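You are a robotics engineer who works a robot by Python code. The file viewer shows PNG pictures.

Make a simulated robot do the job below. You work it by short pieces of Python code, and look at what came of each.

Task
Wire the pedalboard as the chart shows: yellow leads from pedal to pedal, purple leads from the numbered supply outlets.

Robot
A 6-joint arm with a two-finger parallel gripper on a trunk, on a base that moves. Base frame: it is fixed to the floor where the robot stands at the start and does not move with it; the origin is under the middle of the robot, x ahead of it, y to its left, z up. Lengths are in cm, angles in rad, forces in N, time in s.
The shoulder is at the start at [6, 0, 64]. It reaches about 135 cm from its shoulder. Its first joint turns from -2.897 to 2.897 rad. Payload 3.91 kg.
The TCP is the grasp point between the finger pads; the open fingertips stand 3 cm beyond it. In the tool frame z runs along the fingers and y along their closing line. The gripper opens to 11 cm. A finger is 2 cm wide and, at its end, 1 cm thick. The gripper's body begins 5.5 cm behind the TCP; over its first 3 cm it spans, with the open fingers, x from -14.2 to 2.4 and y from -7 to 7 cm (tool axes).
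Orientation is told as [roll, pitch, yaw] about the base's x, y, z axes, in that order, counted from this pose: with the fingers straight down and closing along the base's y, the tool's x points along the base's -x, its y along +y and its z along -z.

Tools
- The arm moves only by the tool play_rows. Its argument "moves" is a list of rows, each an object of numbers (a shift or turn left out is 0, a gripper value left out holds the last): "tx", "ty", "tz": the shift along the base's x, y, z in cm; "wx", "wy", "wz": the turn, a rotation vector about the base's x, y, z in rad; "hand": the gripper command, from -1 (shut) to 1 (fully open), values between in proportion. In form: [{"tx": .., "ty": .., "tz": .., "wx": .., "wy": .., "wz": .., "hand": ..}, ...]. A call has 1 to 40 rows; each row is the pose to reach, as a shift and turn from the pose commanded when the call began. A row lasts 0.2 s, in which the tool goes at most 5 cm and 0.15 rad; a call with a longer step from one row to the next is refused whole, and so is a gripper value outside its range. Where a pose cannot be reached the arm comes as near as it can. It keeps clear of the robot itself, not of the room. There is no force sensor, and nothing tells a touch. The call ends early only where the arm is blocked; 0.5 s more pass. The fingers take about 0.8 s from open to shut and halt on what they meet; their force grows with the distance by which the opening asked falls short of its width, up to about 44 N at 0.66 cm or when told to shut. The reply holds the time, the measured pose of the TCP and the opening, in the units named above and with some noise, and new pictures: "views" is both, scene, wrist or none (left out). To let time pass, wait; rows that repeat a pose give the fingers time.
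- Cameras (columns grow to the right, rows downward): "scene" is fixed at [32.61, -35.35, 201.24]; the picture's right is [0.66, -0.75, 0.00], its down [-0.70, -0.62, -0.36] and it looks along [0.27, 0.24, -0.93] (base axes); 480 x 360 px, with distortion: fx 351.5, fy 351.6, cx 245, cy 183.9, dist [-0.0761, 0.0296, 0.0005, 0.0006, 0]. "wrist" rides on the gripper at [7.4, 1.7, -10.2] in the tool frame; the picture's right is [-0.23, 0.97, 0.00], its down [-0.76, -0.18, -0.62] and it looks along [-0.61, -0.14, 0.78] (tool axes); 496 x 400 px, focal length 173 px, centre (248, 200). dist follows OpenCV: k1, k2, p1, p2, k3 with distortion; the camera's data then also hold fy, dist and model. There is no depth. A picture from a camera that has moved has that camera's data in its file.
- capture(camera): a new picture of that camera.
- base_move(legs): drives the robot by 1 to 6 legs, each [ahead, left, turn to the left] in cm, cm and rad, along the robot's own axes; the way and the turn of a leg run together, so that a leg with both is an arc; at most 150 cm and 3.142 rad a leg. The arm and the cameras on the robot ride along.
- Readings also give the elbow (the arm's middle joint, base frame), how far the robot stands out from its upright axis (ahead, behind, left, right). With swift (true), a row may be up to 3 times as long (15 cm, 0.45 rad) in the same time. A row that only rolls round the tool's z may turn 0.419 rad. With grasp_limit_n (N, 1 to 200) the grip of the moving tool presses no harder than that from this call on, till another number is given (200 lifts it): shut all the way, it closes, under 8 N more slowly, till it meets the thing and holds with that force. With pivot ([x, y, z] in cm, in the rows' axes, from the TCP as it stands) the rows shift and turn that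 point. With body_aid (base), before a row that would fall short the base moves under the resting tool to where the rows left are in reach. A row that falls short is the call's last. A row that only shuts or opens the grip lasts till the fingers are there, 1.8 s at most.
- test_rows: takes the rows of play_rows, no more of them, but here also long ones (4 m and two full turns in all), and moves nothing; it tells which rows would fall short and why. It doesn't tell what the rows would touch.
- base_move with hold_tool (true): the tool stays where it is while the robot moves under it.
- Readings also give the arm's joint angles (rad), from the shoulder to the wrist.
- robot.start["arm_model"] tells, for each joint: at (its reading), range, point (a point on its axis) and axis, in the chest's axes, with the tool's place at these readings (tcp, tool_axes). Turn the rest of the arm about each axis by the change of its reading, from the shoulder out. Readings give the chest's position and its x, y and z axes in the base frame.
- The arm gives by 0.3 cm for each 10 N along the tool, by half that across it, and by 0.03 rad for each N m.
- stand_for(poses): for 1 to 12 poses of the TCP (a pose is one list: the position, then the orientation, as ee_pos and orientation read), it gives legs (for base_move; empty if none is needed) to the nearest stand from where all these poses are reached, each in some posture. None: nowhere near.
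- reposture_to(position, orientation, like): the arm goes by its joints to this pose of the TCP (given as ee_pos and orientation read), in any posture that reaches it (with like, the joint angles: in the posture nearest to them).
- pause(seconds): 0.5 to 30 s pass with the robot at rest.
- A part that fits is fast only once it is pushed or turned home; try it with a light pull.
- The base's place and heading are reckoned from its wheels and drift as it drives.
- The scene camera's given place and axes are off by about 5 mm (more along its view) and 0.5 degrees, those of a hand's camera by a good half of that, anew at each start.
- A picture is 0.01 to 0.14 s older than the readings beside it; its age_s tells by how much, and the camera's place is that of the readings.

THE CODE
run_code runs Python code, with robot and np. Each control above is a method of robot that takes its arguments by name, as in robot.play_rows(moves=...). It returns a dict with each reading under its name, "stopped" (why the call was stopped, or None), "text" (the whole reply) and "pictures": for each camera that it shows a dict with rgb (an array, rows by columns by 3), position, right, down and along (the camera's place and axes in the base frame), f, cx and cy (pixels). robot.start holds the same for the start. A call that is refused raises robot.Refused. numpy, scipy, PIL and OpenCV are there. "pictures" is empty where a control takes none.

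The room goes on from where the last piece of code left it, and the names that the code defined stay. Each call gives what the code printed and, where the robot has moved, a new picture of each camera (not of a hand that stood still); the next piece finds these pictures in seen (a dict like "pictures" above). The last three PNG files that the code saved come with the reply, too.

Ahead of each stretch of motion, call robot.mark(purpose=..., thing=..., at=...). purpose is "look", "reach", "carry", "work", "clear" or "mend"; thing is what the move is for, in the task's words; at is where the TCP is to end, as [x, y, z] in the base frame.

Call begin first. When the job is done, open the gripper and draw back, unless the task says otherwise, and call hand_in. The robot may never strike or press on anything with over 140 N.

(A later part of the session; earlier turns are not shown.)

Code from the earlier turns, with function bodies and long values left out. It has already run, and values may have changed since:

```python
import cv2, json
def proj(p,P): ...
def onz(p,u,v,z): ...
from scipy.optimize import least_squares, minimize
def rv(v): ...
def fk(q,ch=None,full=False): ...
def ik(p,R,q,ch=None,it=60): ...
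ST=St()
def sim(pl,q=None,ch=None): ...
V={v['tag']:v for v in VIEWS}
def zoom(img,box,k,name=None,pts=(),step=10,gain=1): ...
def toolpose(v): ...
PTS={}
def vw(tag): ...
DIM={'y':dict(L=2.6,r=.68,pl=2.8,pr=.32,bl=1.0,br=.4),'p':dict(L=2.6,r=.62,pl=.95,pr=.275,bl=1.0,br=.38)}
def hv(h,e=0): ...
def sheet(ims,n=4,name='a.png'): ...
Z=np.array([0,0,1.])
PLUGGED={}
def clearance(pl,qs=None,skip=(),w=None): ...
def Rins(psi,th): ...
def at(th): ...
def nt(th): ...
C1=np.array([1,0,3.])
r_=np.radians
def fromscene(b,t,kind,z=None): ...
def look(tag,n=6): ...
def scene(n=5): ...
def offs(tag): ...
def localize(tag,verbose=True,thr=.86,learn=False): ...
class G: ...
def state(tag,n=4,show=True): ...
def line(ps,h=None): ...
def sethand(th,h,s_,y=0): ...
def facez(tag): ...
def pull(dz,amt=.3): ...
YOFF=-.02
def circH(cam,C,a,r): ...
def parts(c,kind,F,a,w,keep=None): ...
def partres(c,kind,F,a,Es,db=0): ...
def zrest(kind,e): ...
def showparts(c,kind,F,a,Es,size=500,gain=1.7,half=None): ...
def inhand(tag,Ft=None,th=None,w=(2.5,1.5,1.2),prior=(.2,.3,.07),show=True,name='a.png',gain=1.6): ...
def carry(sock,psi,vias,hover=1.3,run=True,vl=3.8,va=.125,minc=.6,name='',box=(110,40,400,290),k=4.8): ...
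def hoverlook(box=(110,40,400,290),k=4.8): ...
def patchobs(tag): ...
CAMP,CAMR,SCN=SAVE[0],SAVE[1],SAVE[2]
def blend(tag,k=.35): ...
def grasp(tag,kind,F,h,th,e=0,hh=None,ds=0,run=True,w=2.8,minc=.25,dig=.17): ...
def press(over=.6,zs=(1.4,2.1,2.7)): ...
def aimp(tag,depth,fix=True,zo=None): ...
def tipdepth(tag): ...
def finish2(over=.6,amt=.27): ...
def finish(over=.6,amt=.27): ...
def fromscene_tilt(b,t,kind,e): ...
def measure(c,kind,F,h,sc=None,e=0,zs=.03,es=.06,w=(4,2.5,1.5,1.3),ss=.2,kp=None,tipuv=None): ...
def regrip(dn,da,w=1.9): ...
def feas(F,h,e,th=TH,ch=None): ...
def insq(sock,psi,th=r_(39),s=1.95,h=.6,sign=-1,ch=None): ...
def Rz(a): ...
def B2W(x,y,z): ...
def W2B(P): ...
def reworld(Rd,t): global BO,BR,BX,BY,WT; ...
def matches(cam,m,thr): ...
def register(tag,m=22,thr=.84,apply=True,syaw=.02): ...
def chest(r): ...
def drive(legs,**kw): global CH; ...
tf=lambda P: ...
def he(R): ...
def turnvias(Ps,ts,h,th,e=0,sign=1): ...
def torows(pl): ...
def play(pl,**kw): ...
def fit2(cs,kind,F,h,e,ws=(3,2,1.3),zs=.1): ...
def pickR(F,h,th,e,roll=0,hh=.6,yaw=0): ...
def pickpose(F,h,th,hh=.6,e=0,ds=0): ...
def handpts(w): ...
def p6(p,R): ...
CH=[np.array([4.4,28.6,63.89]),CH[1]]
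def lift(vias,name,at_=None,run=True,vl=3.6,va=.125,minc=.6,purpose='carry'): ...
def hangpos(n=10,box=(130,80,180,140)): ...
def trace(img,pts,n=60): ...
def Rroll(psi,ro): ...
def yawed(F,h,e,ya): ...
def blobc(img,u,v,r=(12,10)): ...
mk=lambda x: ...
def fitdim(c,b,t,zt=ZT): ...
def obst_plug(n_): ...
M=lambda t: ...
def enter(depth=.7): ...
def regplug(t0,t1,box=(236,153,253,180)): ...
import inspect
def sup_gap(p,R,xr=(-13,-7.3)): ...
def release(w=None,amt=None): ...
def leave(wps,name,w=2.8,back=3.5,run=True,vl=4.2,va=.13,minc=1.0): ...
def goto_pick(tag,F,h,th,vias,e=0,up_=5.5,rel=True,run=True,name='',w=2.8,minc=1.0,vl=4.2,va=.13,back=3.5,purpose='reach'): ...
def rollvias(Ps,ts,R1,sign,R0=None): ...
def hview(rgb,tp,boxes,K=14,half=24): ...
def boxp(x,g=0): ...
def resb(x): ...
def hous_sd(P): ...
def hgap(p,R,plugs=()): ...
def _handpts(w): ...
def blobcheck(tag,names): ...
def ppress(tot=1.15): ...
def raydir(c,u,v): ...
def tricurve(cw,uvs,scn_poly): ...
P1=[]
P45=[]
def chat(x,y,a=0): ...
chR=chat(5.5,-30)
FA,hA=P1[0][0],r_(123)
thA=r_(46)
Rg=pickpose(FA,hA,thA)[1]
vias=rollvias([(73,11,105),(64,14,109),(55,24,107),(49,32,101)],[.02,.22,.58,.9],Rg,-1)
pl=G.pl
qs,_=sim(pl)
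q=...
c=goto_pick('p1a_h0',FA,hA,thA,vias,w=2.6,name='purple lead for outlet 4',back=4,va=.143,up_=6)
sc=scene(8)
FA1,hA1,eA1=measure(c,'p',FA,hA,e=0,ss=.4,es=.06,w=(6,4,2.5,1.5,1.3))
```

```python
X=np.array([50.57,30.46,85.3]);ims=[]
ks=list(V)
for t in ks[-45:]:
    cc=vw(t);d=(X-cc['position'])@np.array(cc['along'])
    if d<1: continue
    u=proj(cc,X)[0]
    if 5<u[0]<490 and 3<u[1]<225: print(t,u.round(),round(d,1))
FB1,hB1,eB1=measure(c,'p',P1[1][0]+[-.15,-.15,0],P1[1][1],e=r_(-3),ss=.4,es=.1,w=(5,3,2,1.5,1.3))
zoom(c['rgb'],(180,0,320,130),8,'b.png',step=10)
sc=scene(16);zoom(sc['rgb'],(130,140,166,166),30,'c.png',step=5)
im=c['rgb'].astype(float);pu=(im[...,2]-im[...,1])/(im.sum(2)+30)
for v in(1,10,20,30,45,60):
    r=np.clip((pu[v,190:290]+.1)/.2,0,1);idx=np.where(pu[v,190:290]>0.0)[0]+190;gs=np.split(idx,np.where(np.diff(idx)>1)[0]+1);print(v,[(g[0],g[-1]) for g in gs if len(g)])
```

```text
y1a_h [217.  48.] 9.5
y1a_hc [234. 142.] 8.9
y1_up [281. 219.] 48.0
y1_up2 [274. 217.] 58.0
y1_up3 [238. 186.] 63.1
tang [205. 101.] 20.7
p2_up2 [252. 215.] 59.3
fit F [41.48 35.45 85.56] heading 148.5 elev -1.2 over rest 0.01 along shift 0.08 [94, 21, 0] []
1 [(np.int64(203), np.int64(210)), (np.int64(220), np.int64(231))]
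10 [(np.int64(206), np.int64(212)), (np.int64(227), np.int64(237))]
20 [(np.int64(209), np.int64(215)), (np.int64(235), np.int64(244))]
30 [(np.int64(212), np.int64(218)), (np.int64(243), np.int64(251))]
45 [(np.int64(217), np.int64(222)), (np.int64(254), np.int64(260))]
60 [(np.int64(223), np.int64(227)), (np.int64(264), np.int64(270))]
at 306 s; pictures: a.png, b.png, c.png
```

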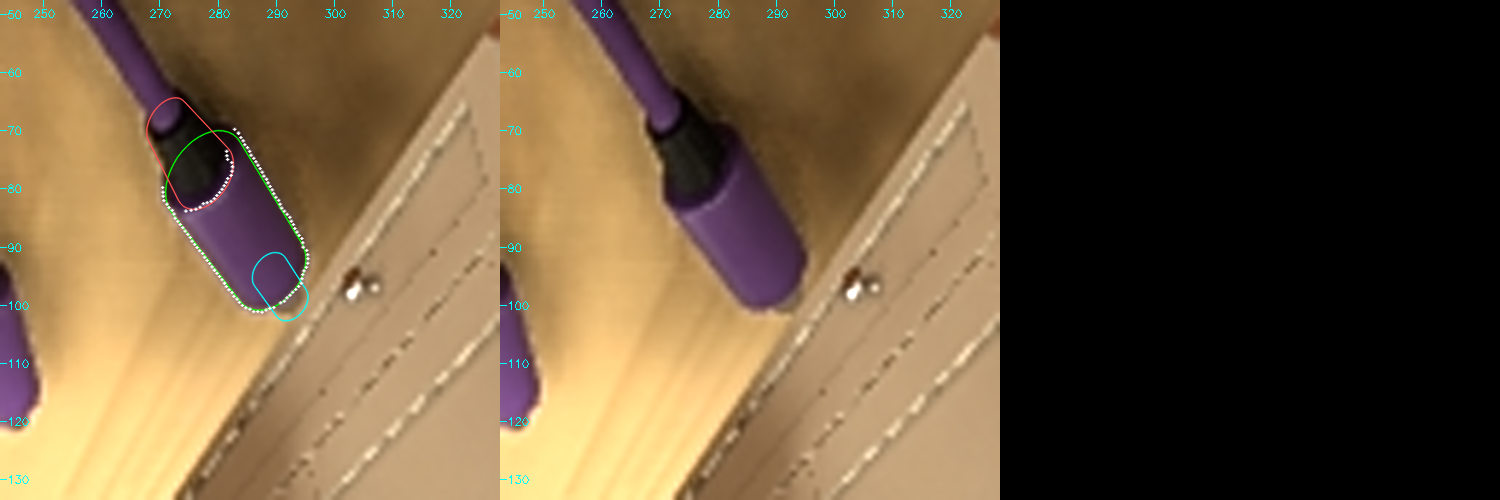

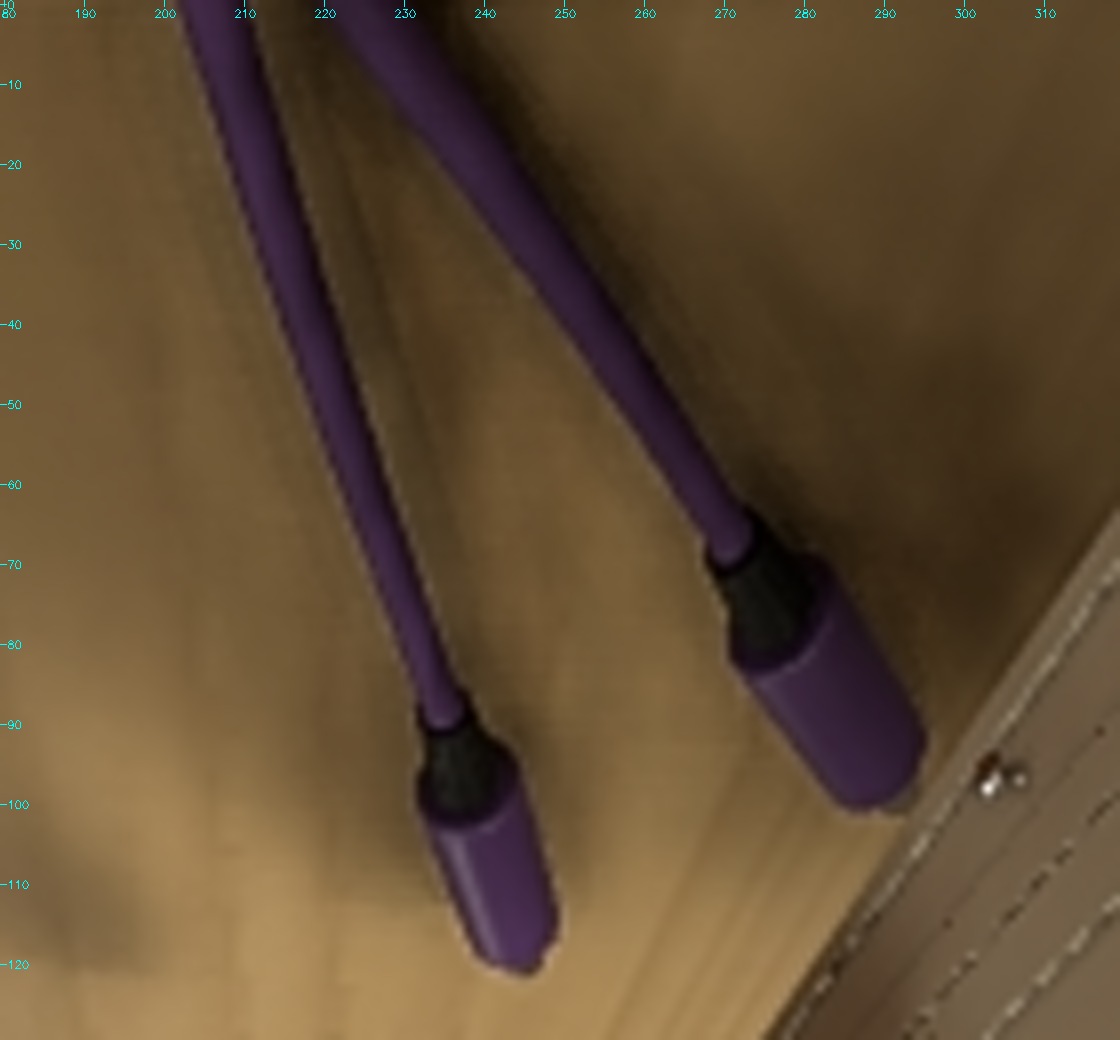

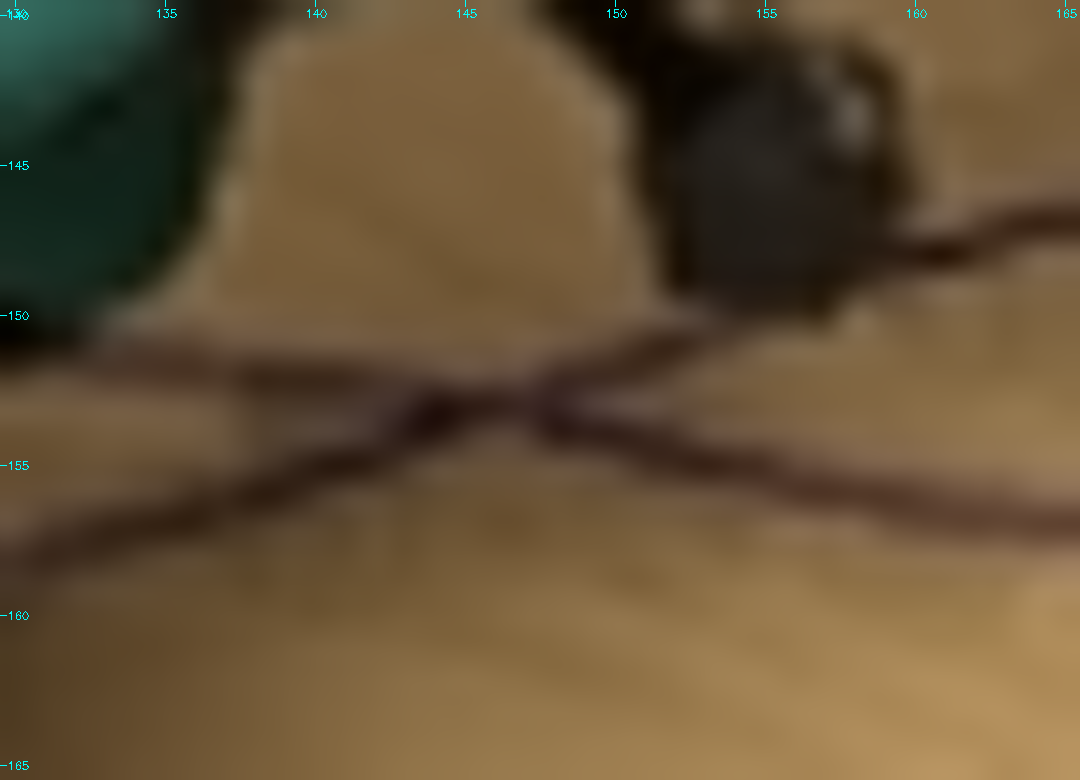

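```python
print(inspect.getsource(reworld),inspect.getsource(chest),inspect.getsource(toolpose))
robot.mark(purpose='reach',thing='purple lead for outlet 4',at=pickpose(FA1,hA1,thA)[0].tolist())
pb,Rb=ST.p.copy(),ST.R.copy()
r=drive([[8.6,-58.4,0]],hold_tool=True)
```

```text
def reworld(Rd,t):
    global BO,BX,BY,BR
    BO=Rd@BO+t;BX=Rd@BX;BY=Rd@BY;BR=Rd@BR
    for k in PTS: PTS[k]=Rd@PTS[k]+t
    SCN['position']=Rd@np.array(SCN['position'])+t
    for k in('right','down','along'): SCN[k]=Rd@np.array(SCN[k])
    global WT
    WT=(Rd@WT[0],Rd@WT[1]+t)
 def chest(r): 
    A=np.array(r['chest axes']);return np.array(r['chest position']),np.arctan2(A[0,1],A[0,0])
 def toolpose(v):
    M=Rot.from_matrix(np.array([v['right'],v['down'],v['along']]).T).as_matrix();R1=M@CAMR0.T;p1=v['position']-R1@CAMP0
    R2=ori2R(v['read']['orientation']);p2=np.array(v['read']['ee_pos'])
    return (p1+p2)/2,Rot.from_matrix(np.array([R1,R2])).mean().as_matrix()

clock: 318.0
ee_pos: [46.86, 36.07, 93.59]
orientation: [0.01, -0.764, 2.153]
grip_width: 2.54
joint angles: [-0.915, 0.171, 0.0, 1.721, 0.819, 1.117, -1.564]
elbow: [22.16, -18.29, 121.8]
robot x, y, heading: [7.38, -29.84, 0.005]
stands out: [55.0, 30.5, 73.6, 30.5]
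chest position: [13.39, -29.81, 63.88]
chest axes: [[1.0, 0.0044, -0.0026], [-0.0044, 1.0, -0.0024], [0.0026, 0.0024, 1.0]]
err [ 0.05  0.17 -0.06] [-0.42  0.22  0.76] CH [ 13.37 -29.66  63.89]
at 318 s; pictures: scene, wrist
```

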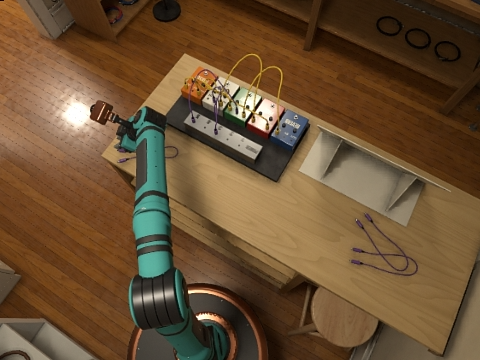

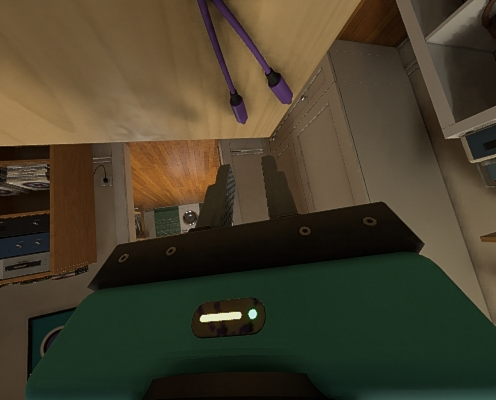

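```python
c1=look('p1a_h');c0=vw('p1a_h0')
# far features -> yaw drift
g0=cv2.cvtColor(np.clip(c0['rgb'],0,255).astype(np.uint8),cv2.COLOR_RGB2GRAY);g1=cv2.cvtColor(np.clip(c1['rgb'],0,255).astype(np.uint8),cv2.COLOR_RGB2GRAY)
m=np.zeros_like(g0);m[150:238,0:190]=255;m[238:330,0:80]=255;m[140:200,300:350]=255
p0=cv2.goodFeaturesToTrack(g0,120,.02,5,mask=m);p1,st,_=cv2.calcOpticalFlowPyrLK(g0,g1,p0,None,winSize=(13,13),maxLevel=2)
def rays(c,U): 
    D=np.c_[(U[:,0]-c['cx'])/c['f'],(U[:,1]-c['cy'])/c['f'],np.ones(len(U))]@np.array([c['right'],c['down'],c['along']]);return D/np.linalg.norm(D,axis=1)[:,None]
k=st.ravel()>0;D0=rays(c0,p0[k,0]);D1=rays(c1,p1[k,0])
w=least_squares(lambda w:((D0@rv(w).T-D1)*173).ravel(),np.zeros(3),loss='cauchy',f_scale=.2).x;print('drift rot deg',np.degrees(w),k.sum())
FA2,hA2,eA2=measure(c1,'p',FA1,hA1,e=0,ss=.4,es=.04,w=(5,3,2,1.5,1.3))
FB2,hB2,eB2=measure(c1,'p',FB1+FA2-FA1,hB1,e=0,ss=.4,es=.04,w=(3,2,1.5,1.3))
FA1,hA1,eA1=measure(c0,'p',FA1,hA1,e=0,ss=.4,es=.04,w=(3,2,1.5,1.3))
print(FA2-FA1,FB2-FB1,offs('p1a_h'))
```

```text
drift rot deg [-0.05 -0.11  0.06] 93
fit F [44.72 39.05 85.56] heading 124.0 elev -0.6 over rest 0.01 along shift 0.08 [81, 15, 2] []
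fit F [41.92 35.49 85.68] heading 149.4 elev 2.7 over rest 0.01 along shift -0.27 [85, 0, 21] []
fit F [44.37 38.92 85.59] heading 124.0 elev 0.5 over rest 0.01 along shift 0.17 [83, 13, 4] []
[ 0.35  0.13 -0.02] [0.44 0.04 0.12] (array([ 0.03,  0.28, -0.02]), array([-0.01,  0.  ,  0.01]))
at 318 s; pictures: a.png
```

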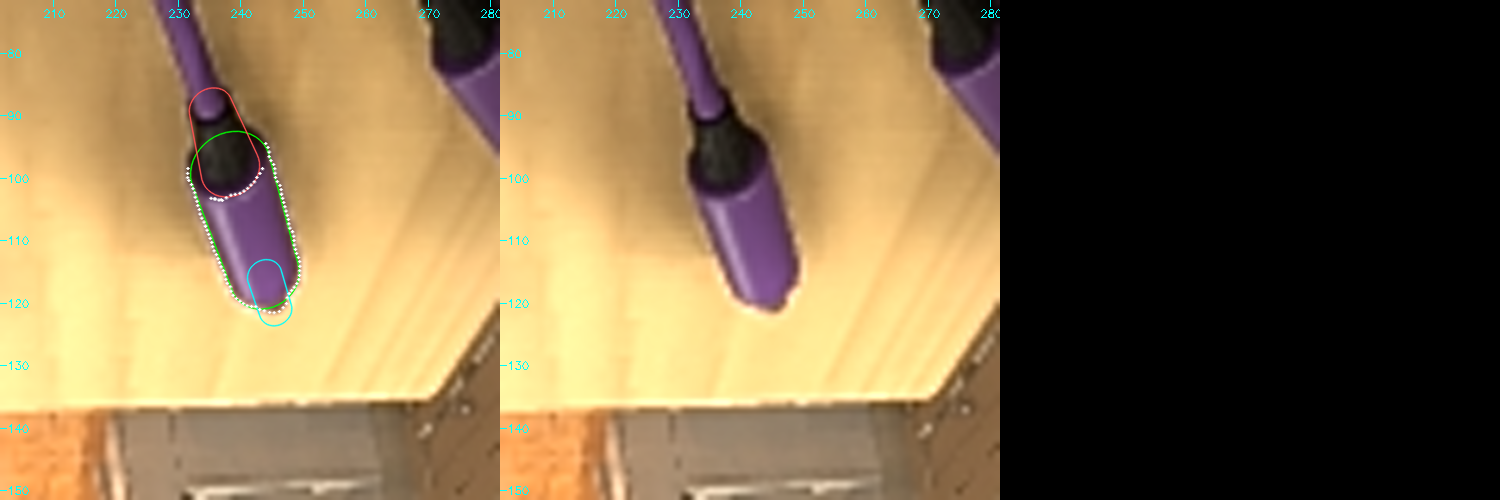

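```python
reworld(np.eye(3),np.array([.36,.1,0]))
c=grasp('p1a_h','p',FA2,hA2,thA,r_(-.6),w=2.6,dig=.2,minc=.5,ds=.05)
def geomfit(tag,F,h,e):
    p,R=V[tag]['tp'];Fg=R.T@(F-p);ag=R.T@hv(h,e);tg=np.arctan2(-ag[0],ag[2]);dd=Fg-C1
    print('geom: th',np.degrees(tg).round(1),'h',(dd@nt(tg)).round(2),'s',(dd@at(tg)).round(2),'y',Fg[1].round(2))
    return inhand(tag,C1+(dd@nt(tg)-.05)*nt(tg)+(dd@at(tg))*at(tg),tg+.015,w=(1.8,1.5,1.3),prior=(.15,.2,.03),gain=2)
if c: F_,t_,_=geomfit('p1a_hc',FA2,hA2,r_(-.6))
```

```text
h 0.78 offset [ 0.03  0.28 -0.02] [(-0.2, 'tip', 'table', 3), (1.54, 'finger', 'table', 3), (3.58, 'camera', 'table', 3), (5.23, 'palm', 'table', 3), (8.64, 'wrist', 'table', 3)]
t 319.6 pos [46.35, 36.33, 87.98] err [-0.14  0.23  0.3 ] rot err(deg) [-0.21  0.36  0.55] grip 1.02 q [-0.92  0.2   0.    1.79  0.85  1.06 -1.65] stopped None
actual-cmd [-0.14  0.28  0.3 ]
p1a_hc in hand: theta 46.1 h 0.646 s 1.769 tip [-1.41 -0.02  4.42] [27, 16, 6]
geom: th 46.0 h 0.47 s 1.78 y -0.18
p1a_hc in hand: theta 49.6 h 0.499 s 1.839 tip [-1.45 -0.02  4.43] [23, 1, 15]
at 320 s; pictures: scene, wrist, a.png
```

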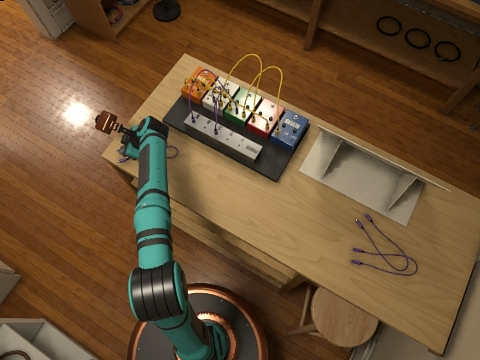

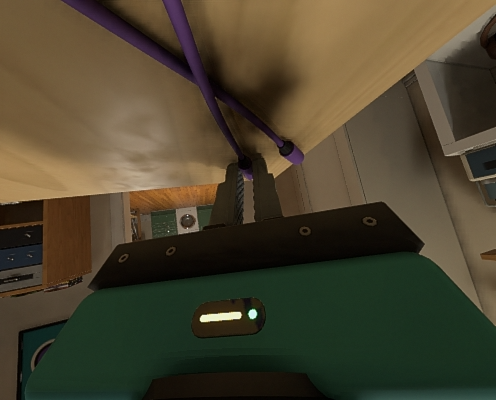

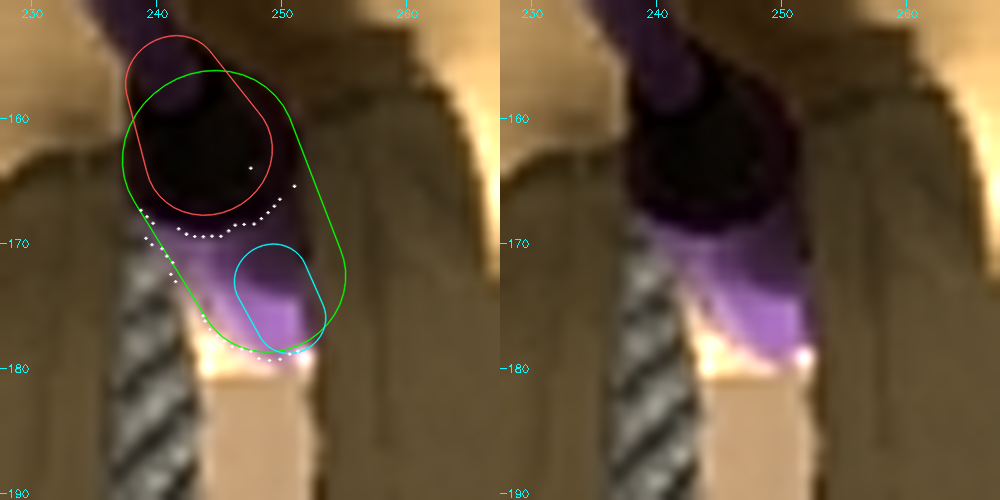

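```python
sethand(48.8,.5,1.82,YOFF)
psi=r_(14);a0,e0=he(ST.R);print(a0,e0)
def azvias(Ps,ts,psi,th,sign,te=None):
    a0,e0=he(ST.R);a1=np.degrees(psi);e1=np.degrees(th);d=(a1-a0)%360 if sign>0 else -((a0-a1)%360);te=ts if te is None else te
    return [(P,Rins(r_(a0+d*t),r_(e0+(e1-e0)*u))) for P,t,u in zip(Ps,ts,te)]
vias=azvias([(45,38.6,89),(47.5,32,94),(52.5,22,98),(60.5,16,99.5),(67.8,17.6,97.5)],[0,.2,.5,.82,1],psi,G.th,+1,te=[0,.15,.48,.8,1])
OFFI=np.array([-.15,.05,.1])
carry('S4',psi,vias,hover=1.5,run=False,name='purple lead into supply outlet 4',va=.13,minc=.5,vl=3.4)
```

```text
-55.993429060731984 -43.4
20 rows; ik 0.02 [0.] q [-0.82  0.03  0.    1.86 -0.77  0.64 -2.07] [-0.82  0.04  0.    1.9  -0.81  0.61 -2.02] max [0.84 1.51 2.14] dq 0.14 
 [(2.45, 'tip', 'plugS3', 18), (2.68, 'tip', 'plugS5', 18), (2.69, 'tip', 'supply', 18), (2.95, 'finger', 'plugS3', 18)] plug (1.42, 'supply') 
 seated [(0.34, 'tip', 'supply', 0), (1.8, 'finger', 'plugS3', 0), (1.98, 'finger', 'supply', 0), (2.11, 'finger', 'plugS5', 0), (2.11, 'tip', 'plugS3', 0)]
at 320 s; pictures: scene, wrist
```

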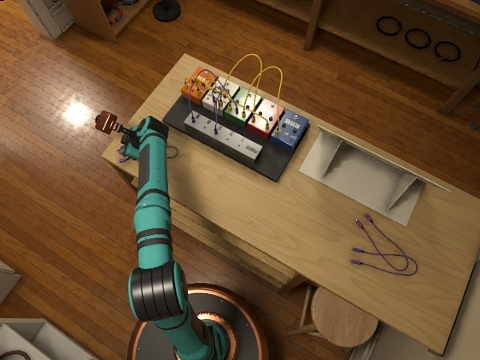

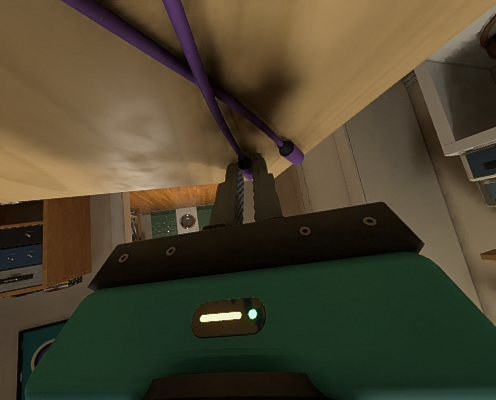

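```python
vias=azvias([(45.1,38.5,89),(48,33.5,95),(54,24.5,100.5),(61.5,17.2,101),(68,17.7,97.8)],[0,.25,.6,.9,1],psi,G.th,+1,te=[0,.15,.48,.8,1])
if carry('S4',psi,vias,hover=1.5,name='purple lead into supply outlet 4',va=.13,minc=.5,vl=3.4,box=(100,40,320,200),k=6):
    blobcheck('S4_i',['S2','S1','TuI','Ph9'])
```

```text
20 rows; ik 0.02 [0.] q [-0.82  0.03  0.    1.86 -0.77  0.64 -2.07] [-0.82  0.04  0.    1.9  -0.81  0.61 -2.02] max [0.84 1.57 2.25] dq 0.15 
 [(2.45, 'tip', 'plugS3', 18), (2.68, 'tip', 'plugS5', 18), (2.69, 'tip', 'supply', 18), (2.95, 'finger', 'plugS3', 18)] plug (1.42, 'supply') 
 seated [(0.34, 'tip', 'supply', 0), (1.8, 'finger', 'plugS3', 0), (1.98, 'finger', 'supply', 0), (2.11, 'finger', 'plugS5', 0), (2.11, 'tip', 'plugS3', 0)]
t 324.3 pos [68.71, 18.17, 96.66] err [-0.04  0.3  -0.07] rot err(deg) [-0.52 -0.27 -0.29] grip 1.02 q [-0.83  0.03  0.    1.86 -0.79  0.65 -2.06] stopped None
loc S4_i 11 pts, median err 0.19 corr [ 0.11 -0.15 -0.04] [-0.09  0.01 -0.04] actual-cmd [ 0.04  0.11 -0.13] [-0.65 -0.23 -0.35]
S4_i in hand: theta 51.4 h 0.531 s 1.667 tip [-1.38 -0.02  4.22] [61, 22, 16]
S2 [0.06 0.11] [-0.01 -0.01]; S1 [ 0.08 -0.02] [ 0.   -0.01]; TuI [-0.09  0.02] [-0.    0.01]; Ph9 [-0.06 -0.03] [0.   0.01];
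at 324 s; pictures: scene, wrist, a.png, b.png, c.png
```

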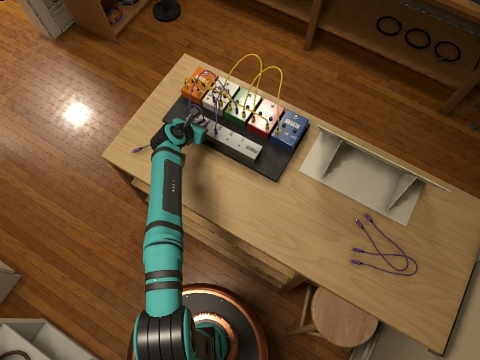

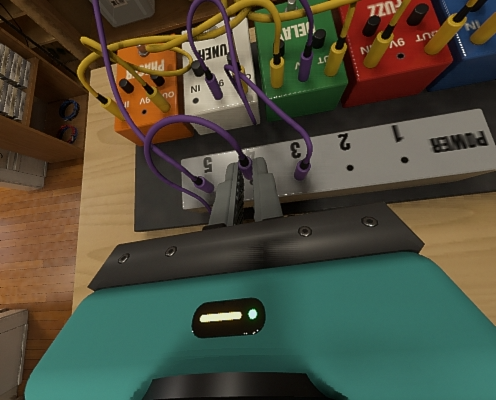

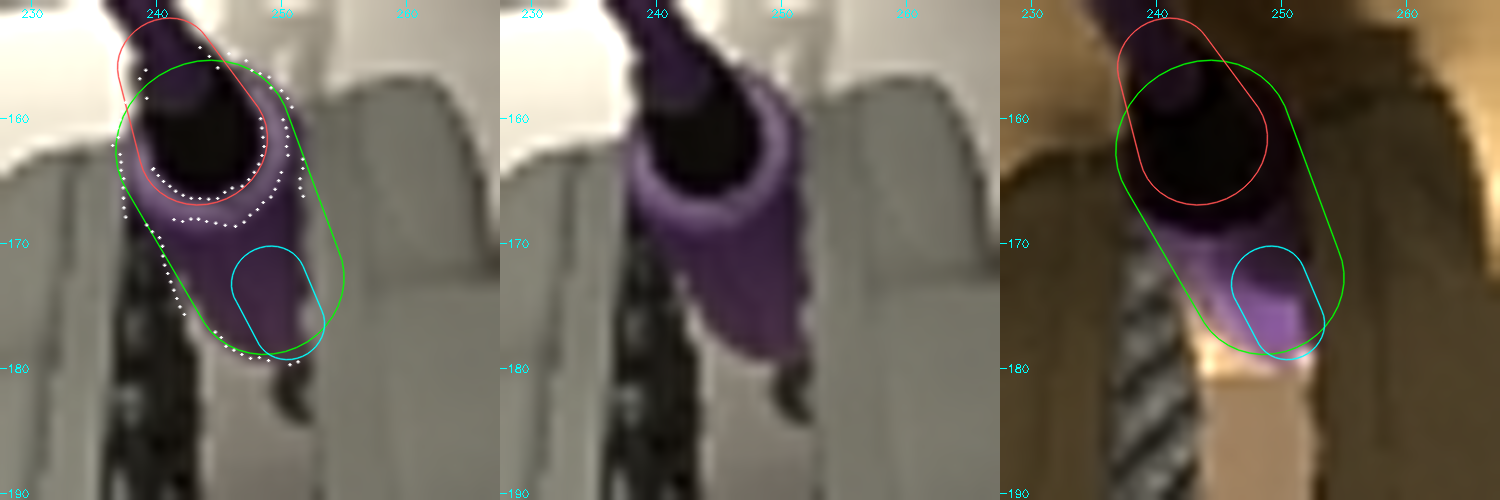

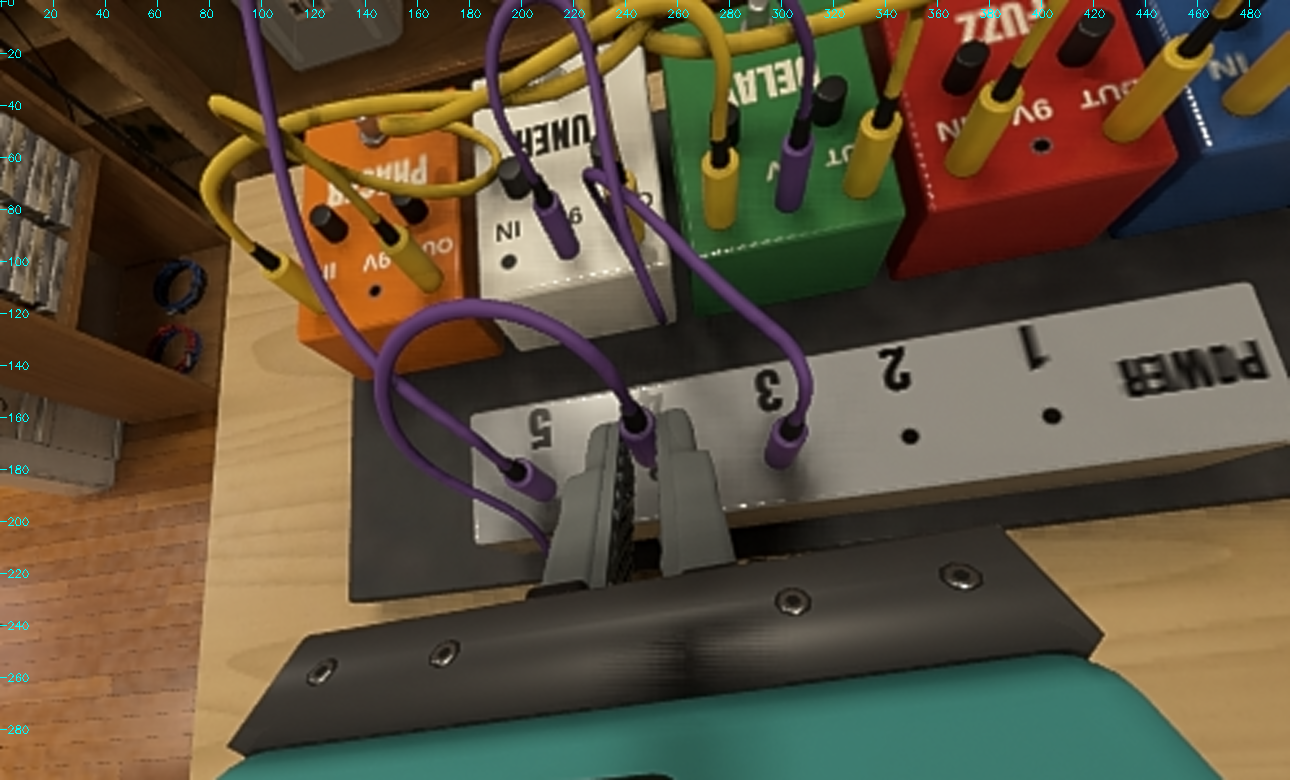

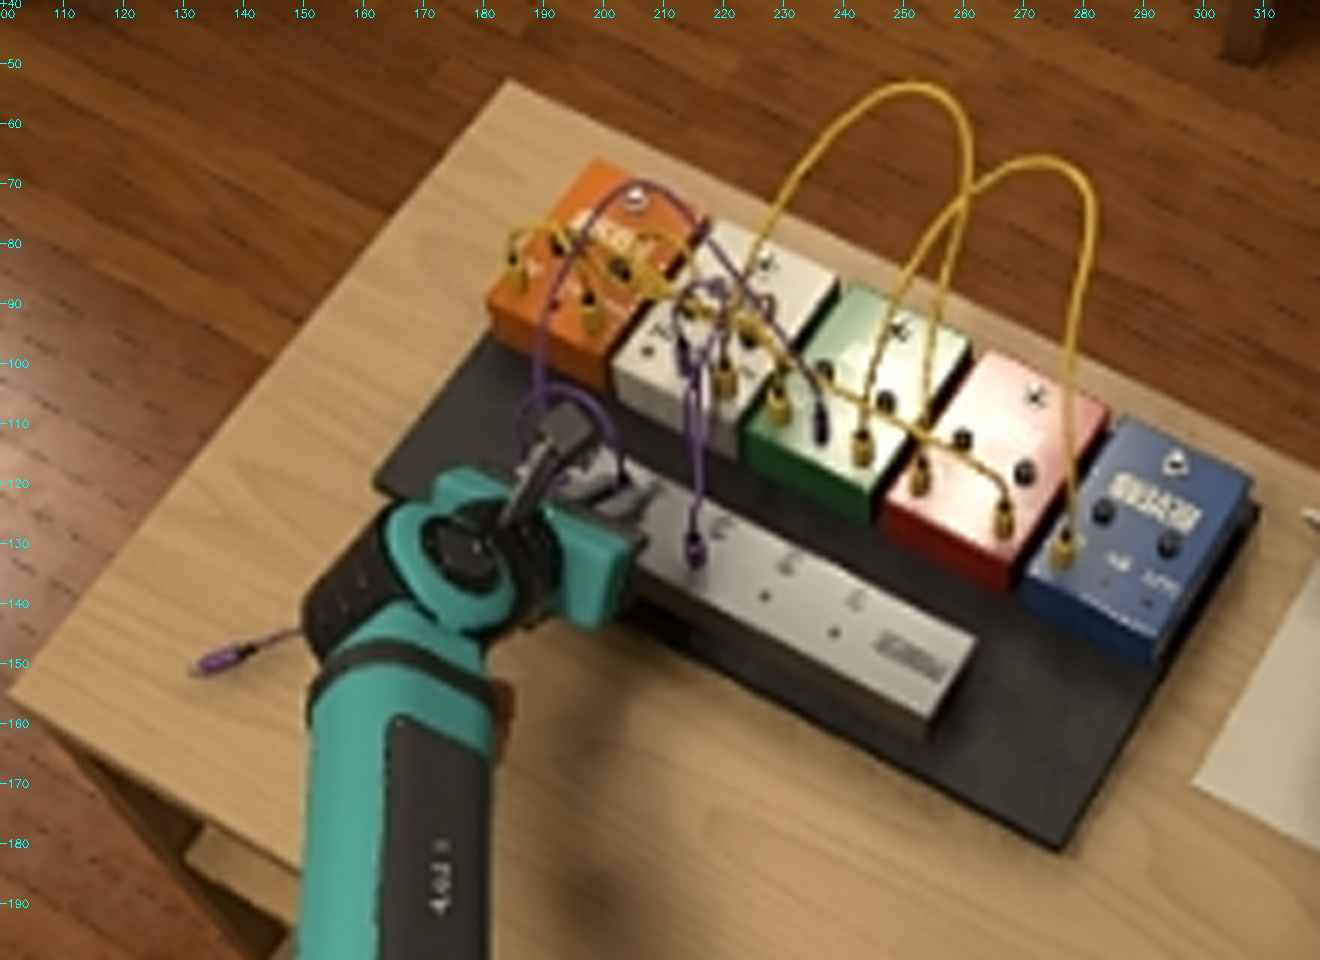

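```python
register('S4_i',6);localize('S4_i');blobcheck('S4_i',['S2','S1','TuI','Ph9'])
t=r_(51.4);tip=C1+.515*nt(t)+(1.76+.95)*at(t);G.th=r_(50.5);G.Ft=tip-.95*at(G.th)+[0,YOFF,0];print(tip,G.Ft)
dz=enter(.5);print(regplug('S4_i','S4_j'),clearance([(*V['S4_j']['tp'],0)],w=1.05)[:4])
```

```text
register 13 pts; inliers 13 median 0.24 shift [-0.12  0.16] yaw deg 0.1 z -0.04 [-0.1  -0.02]
register 12 pts; inliers 11 median 0.18 shift [0. 0.] yaw deg -0.03 z -0.04 [-0.1  -0.02]
loc S4_i 11 pts, median err 0.1 corr [ 0.01 -0.   -0.04] [-0.09  0.01  0.  ] actual-cmd [-0.07  0.25 -0.14] [-0.65 -0.24 -0.3 ]
S2 [0.05 0.1 ] [-0.01 -0.  ]; S1 [ 0.06 -0.01] [ 0. -0.]; TuI [-0.02 -0.04] [0.01 0.  ]; Ph9 [ 0.02 -0.11] [ 0.02 -0.  ]; 
[-1.44  0.    4.29] [-0.71 -0.02  3.68]
tip-socket at hover [ 0.08 -0.03  1.35]
t 325.8 pos [68.51, 18.0, 95.0] err [-0.06  0.17  0.44] rot err(deg) [-0.58 -0.78 -0.32] grip 1.02 q [-0.84  0.03  0.    1.9  -0.89  0.61 -1.95] stopped None
loc S4_j 13 pts, median err 0.21 corr [-0.05  0.01 -0.09] [-0.09 -0.03 -0.09] actual-cmd [-0.13  0.23  0.41] [-0.66 -0.85 -0.41]
S4_j tip-socket [-0.02 -0.03 -0.19] face over top 0.76
held back by 0.29
[[-0.01 -0.37]
 [ 0.    0.  ]] [(0.98, 'tip', 'supply', 0), (2.47, 'finger', 'plugS3', 0), (2.56, 'finger', 'supply', 0), (2.56, 'housing', 'table', 0)]
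at 326 s; pictures: scene, wrist
```

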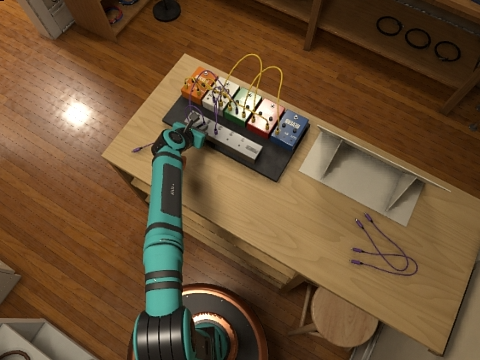

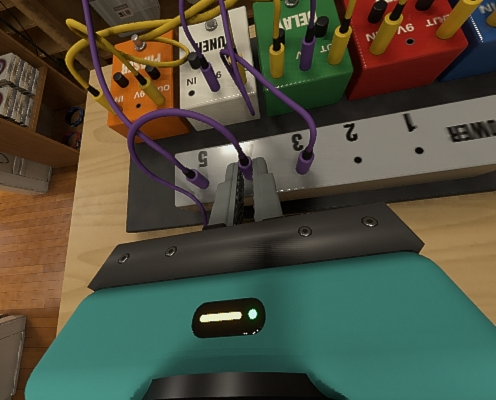

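```python
dz=ppress(1.05);print(clearance([(*V['S4_k']['tp'],0)],w=1.05)[:4])
F_,t_,ims=inhand('S4_k',prior=(.15,.3,.03),w=(1.8,1.5,1.3),gain=1.3)
zoom(vw('S4_k')['rgb'],(190,120,320,220),9,'b.png',step=10)
```

```text
t 326.8 pos [68.44, 18.07, 94.52] err [-0.13  0.24  1.01] rot err(deg) [-0.34 -1.31 -0.19] grip 1.02 q [-0.84  0.03  0.    1.91 -0.92  0.59 -1.92] stopped None
loc S4_k 11 pts, median err 0.23 corr [ 0.01 -0.07 -0.05] [-0.13 -0.   -0.07] actual-cmd [-0.18  0.22  0.99] [-0.44 -1.35 -0.34]
S4_k tip-socket [-0.03 -0.02 -0.63] face over top 0.32
went down 0.44 deflection 0.87 [[-0.0, 0.0], [0.0, -0.0]]
[(0.53, 'tip', 'supply', 0), (1.97, 'housing', 'table', 0), (2.11, 'finger', 'supply', 0), (2.35, 'finger', 'plugS3', 0)]
S4_k in hand: theta 53.2 h 0.478 s 1.764 tip [-1.46 -0.02  4.24] [58, 21, 17]
at 327 s; pictures: scene, wrist, a.png, b.png
```

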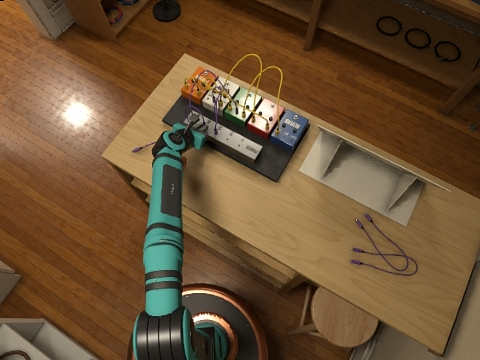

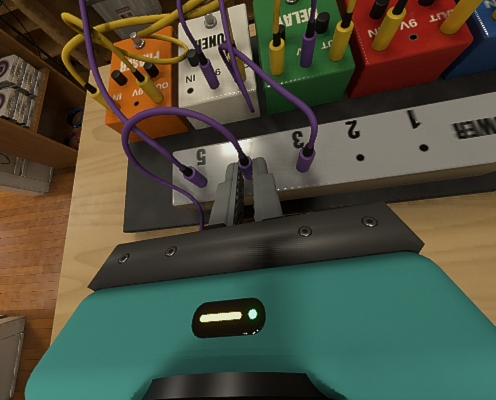

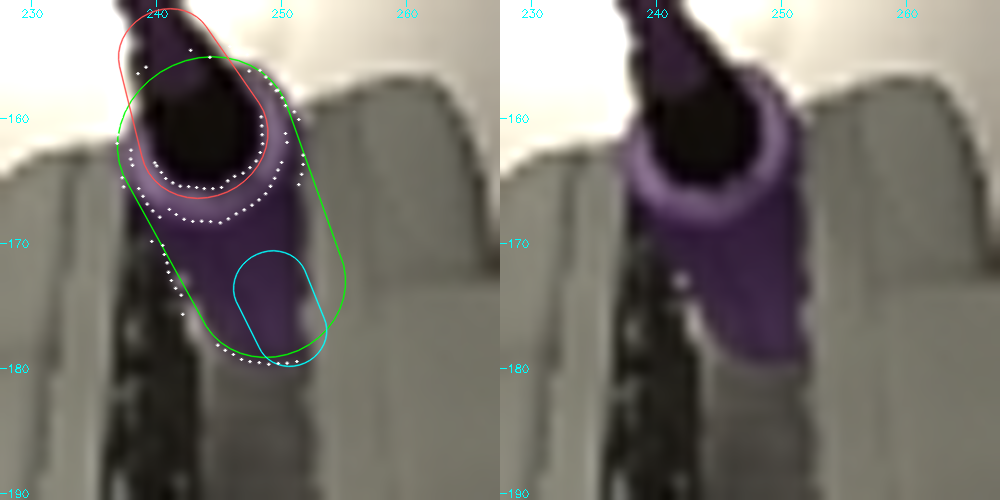

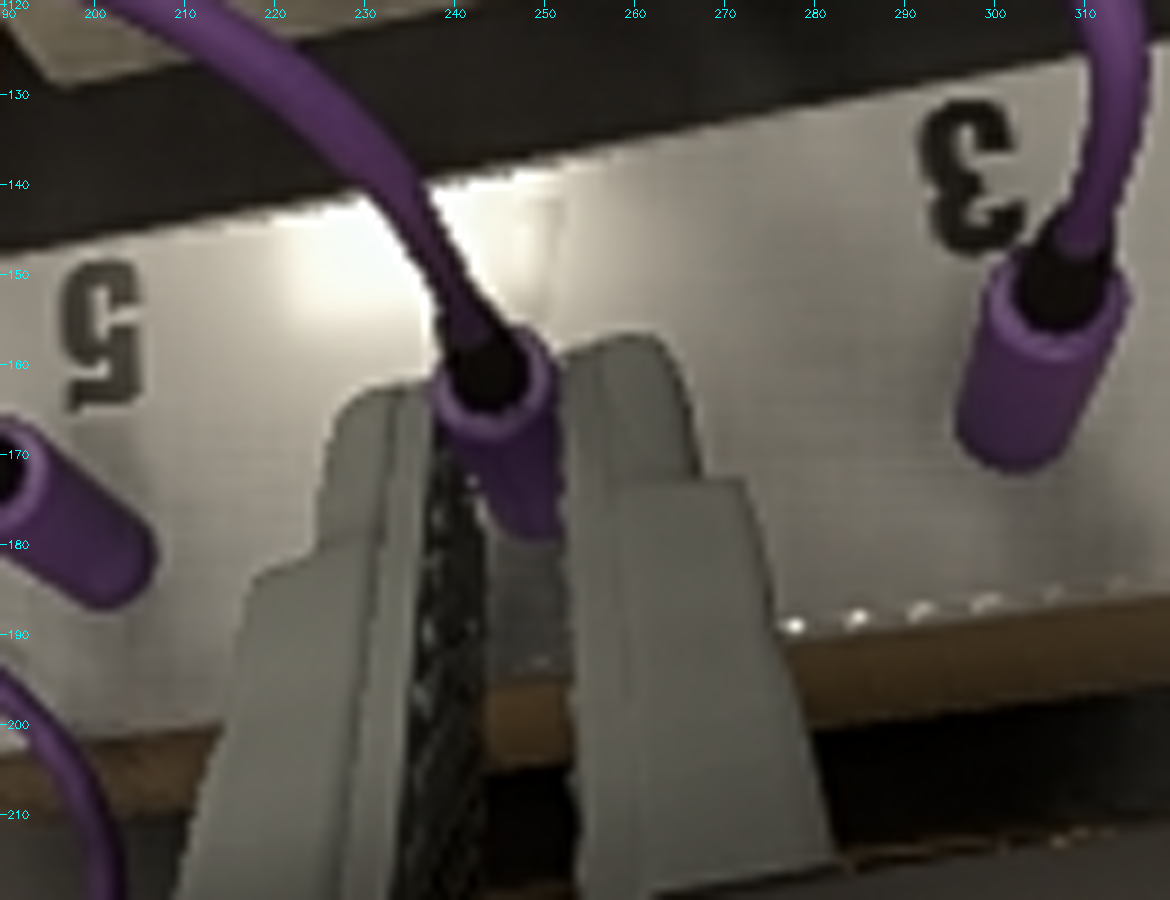

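```python
def ringh(tag,sock,z0=2.45):
    c=vw(tag);d=DIM['p'];x=np.array([z0,0.])
    for ww in(2,1.5,1.3):
        Es=parts(c,'p',PTS[sock]+Z*(x[0]-d['L']),-Z,ww,keep=(lambda E:E[:,0]<251.8) if tag.startswith(sock) else None)
        x=least_squares(lambda x:np.r_[partres(c,'p',PTS[sock]+Z*(x[0]-d['L']),-Z,Es,x[1]),x[1]/.2],x).x
    return round(float(x[0]-d['L']),2),[len(E) for E,_ in Es],showparts(c,'p',PTS[sock]+Z*(x[0]-d['L']),-Z,Es,gain=1.3,half=20)[0]
ims=[]
for t,s in(('S5_j','S5'),('S5_k','S5'),('S5_m','S5'),('S4_j','S4'),('S4_k','S4'),('S4_k','S3'),('S4_k','S5'),('S4_i','De9'),('S4_i','Tu9')):
    for z0 in(2.45,2.9):
        r=ringh(t,s,z0);print(t,s,z0,r[:2],end=' | ')
    print()
    ims.append(r[2])
sheet(ims[1:7],3)
```

```text
S5_j S5 2.45 (0.12, [49, 8, 13]) | S5_j S5 2.9 (0.12, [49, 9, 13]) | 
S5_k S5 2.45 (-0.35, [50, 8, 16]) | S5_k S5 2.9 (-0.11, [47, 9, 4]) | 
S5_m S5 2.45 (-0.31, [48, 9, 14]) | S5_m S5 2.9 (-0.08, [49, 8, 7]) | 
S4_j S4 2.45 (0.57, [44, 7, 0]) | S4_j S4 2.9 (0.89, [56, 22, 16]) | 
S4_k S4 2.45 (0.35, [54, 21, 17]) | S4_k S4 2.9 (0.34, [55, 21, 17]) | 
S4_k S3 2.45 (0.14, [80, 24, 18]) | S4_k S3 2.9 (0.36, [73, 19, 7]) | 
S4_k S5 2.45 (0.04, [85, 19, 16]) | S4_k S5 2.9 (0.35, [84, 9, 16]) | 
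S4_i De9 2.45 (0.08, [99, 17, 14]) | S4_i De9 2.9 (0.32, [78, 8, 14]) | 
S4_i Tu9 2.45 (0.06, [85, 11, 11]) | S4_i Tu9 2.9 (0.31, [71, 6, 10]) |
at 327 s; pictures: a.png
```

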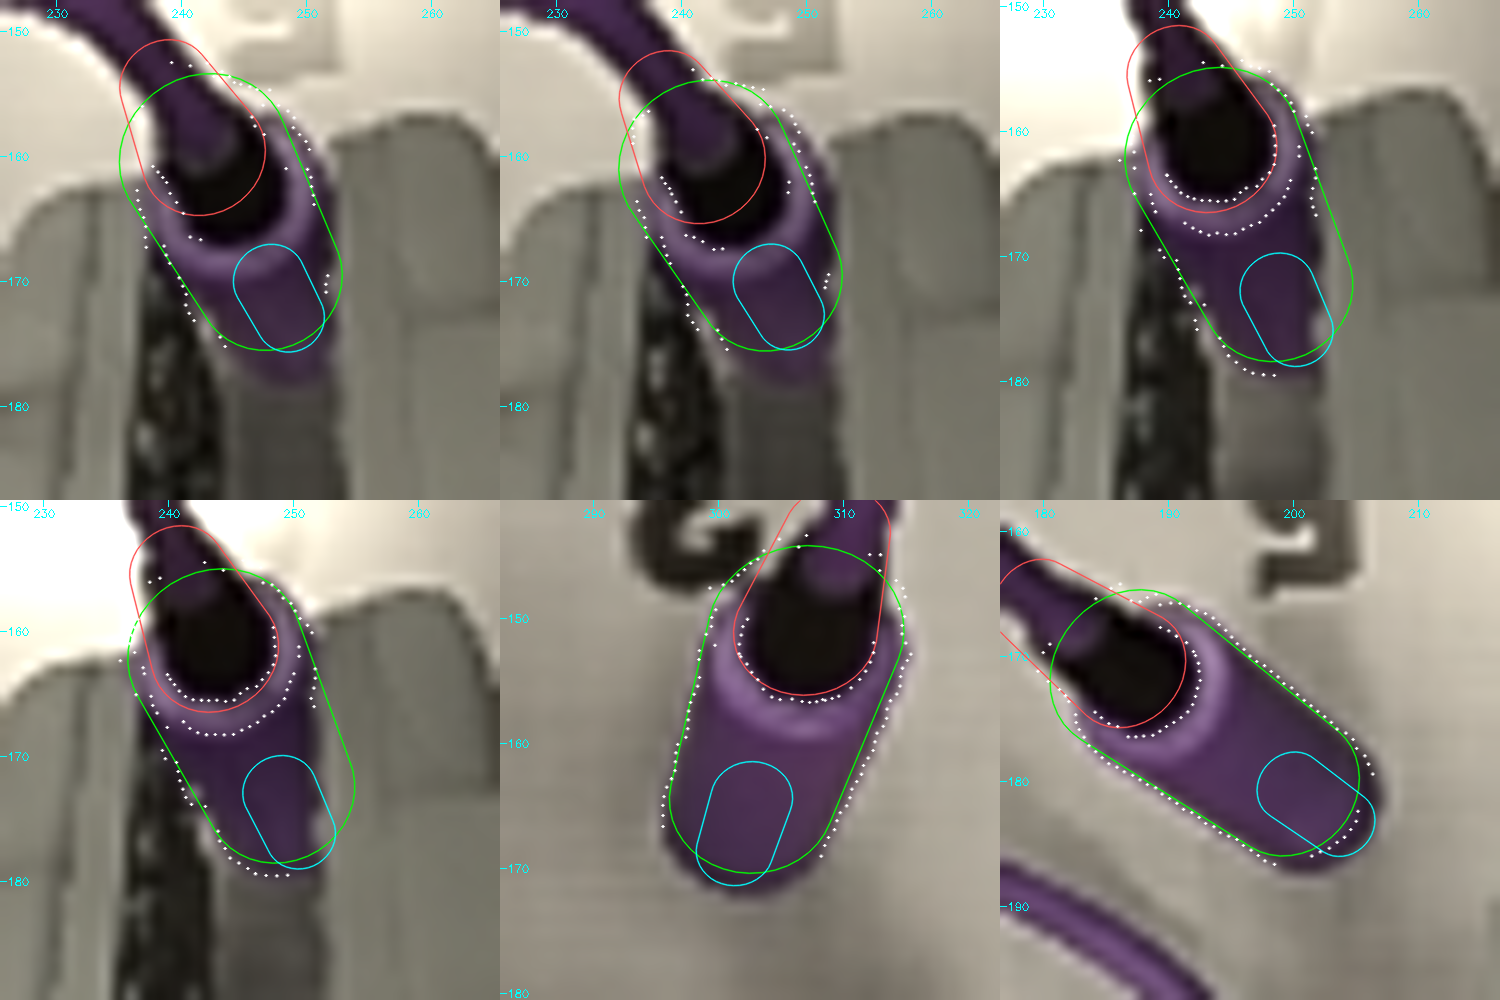

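```python
f0=facez('S4_k');V['S4_k0']=V['S4_k']
play(line([ST.p-Z*.3+hv(psi)*.05]));c=state('S4_k')
dz=offs('S4_k')[0][2]-.12
print('moved',facez('S4_k')-f0,'deflection',dz,regplug('S4_k0','S4_k'))
```

```text
t 327.5 pos [68.39, 18.05, 94.48] err [-0.23  0.21  1.27] rot err(deg) [-0.21 -1.69 -0.32] grip 1.02 q [-0.84  0.03  0.    1.92 -0.93  0.59 -1.9 ] stopped None
loc S4_k 11 pts, median err 0.24 corr [-0.02 -0.02 -0.02] [-0.08 -0.03 -0.03] actual-cmd [-0.27  0.19  1.24] [-0.25 -1.77 -0.31]
S4_k tip-socket [-0.05 -0.02 -0.66] face over top 0.29
moved -0.02825272166370496 deflection 1.1205913826440694 [[-0.04  0.2 ]
 [ 0.   -0.03]]
at 328 s; pictures: scene, wrist
```

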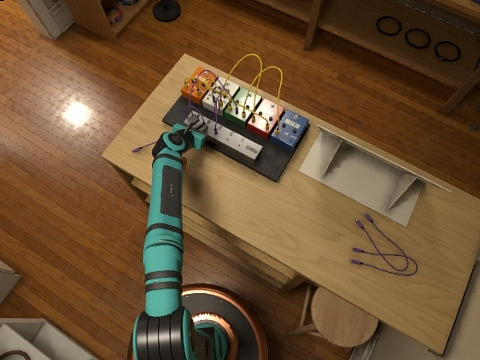

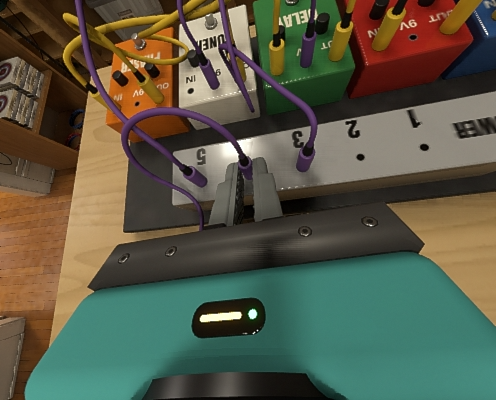

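```python
mv=pull(dz,.32);print(regplug('S4_k','S4_m'))
for t,s in(('S4_k','S4'),('S4_m','S4'),('S4_m','S3'),('S4_m','S5')): print(t,s,ringh(t,s,2.5)[:2])
sc=scene(8);zoom(sc['rgb'],(100,90,230,180),10,'c.png')
```

```text
t 328.4 pos [68.5, 18.08, 94.67] err [-0.12  0.24  0.02] rot err(deg) [-1.08  0.45 -0.41] grip 1.02 q [-0.83  0.04  0.    1.9  -0.85  0.61 -1.97] stopped None
loc S4_m 12 pts, median err 0.23 corr [-0.03  0.02 -0.07] [-0.04 -0.1  -0.07] actual-cmd [-0.17  0.25 -0.08] [-1.12  0.26 -0.5 ]
S4_m tip-socket [-0.08 -0.04 -0.64] face over top 0.31
pull: plug rose by 0.027 of 0.32
[[ 0.01  0.08]
 [ 0.03 -0.06]]
S4_k S4 (0.18, [57, 21, 17])
S4_m S4 (0.41, [49, 22, 16])
S4_m S3 (0.15, [81, 23, 18])
S4_m S5 (0.05, [84, 19, 16])
at 328 s; pictures: scene, wrist, c.png
```

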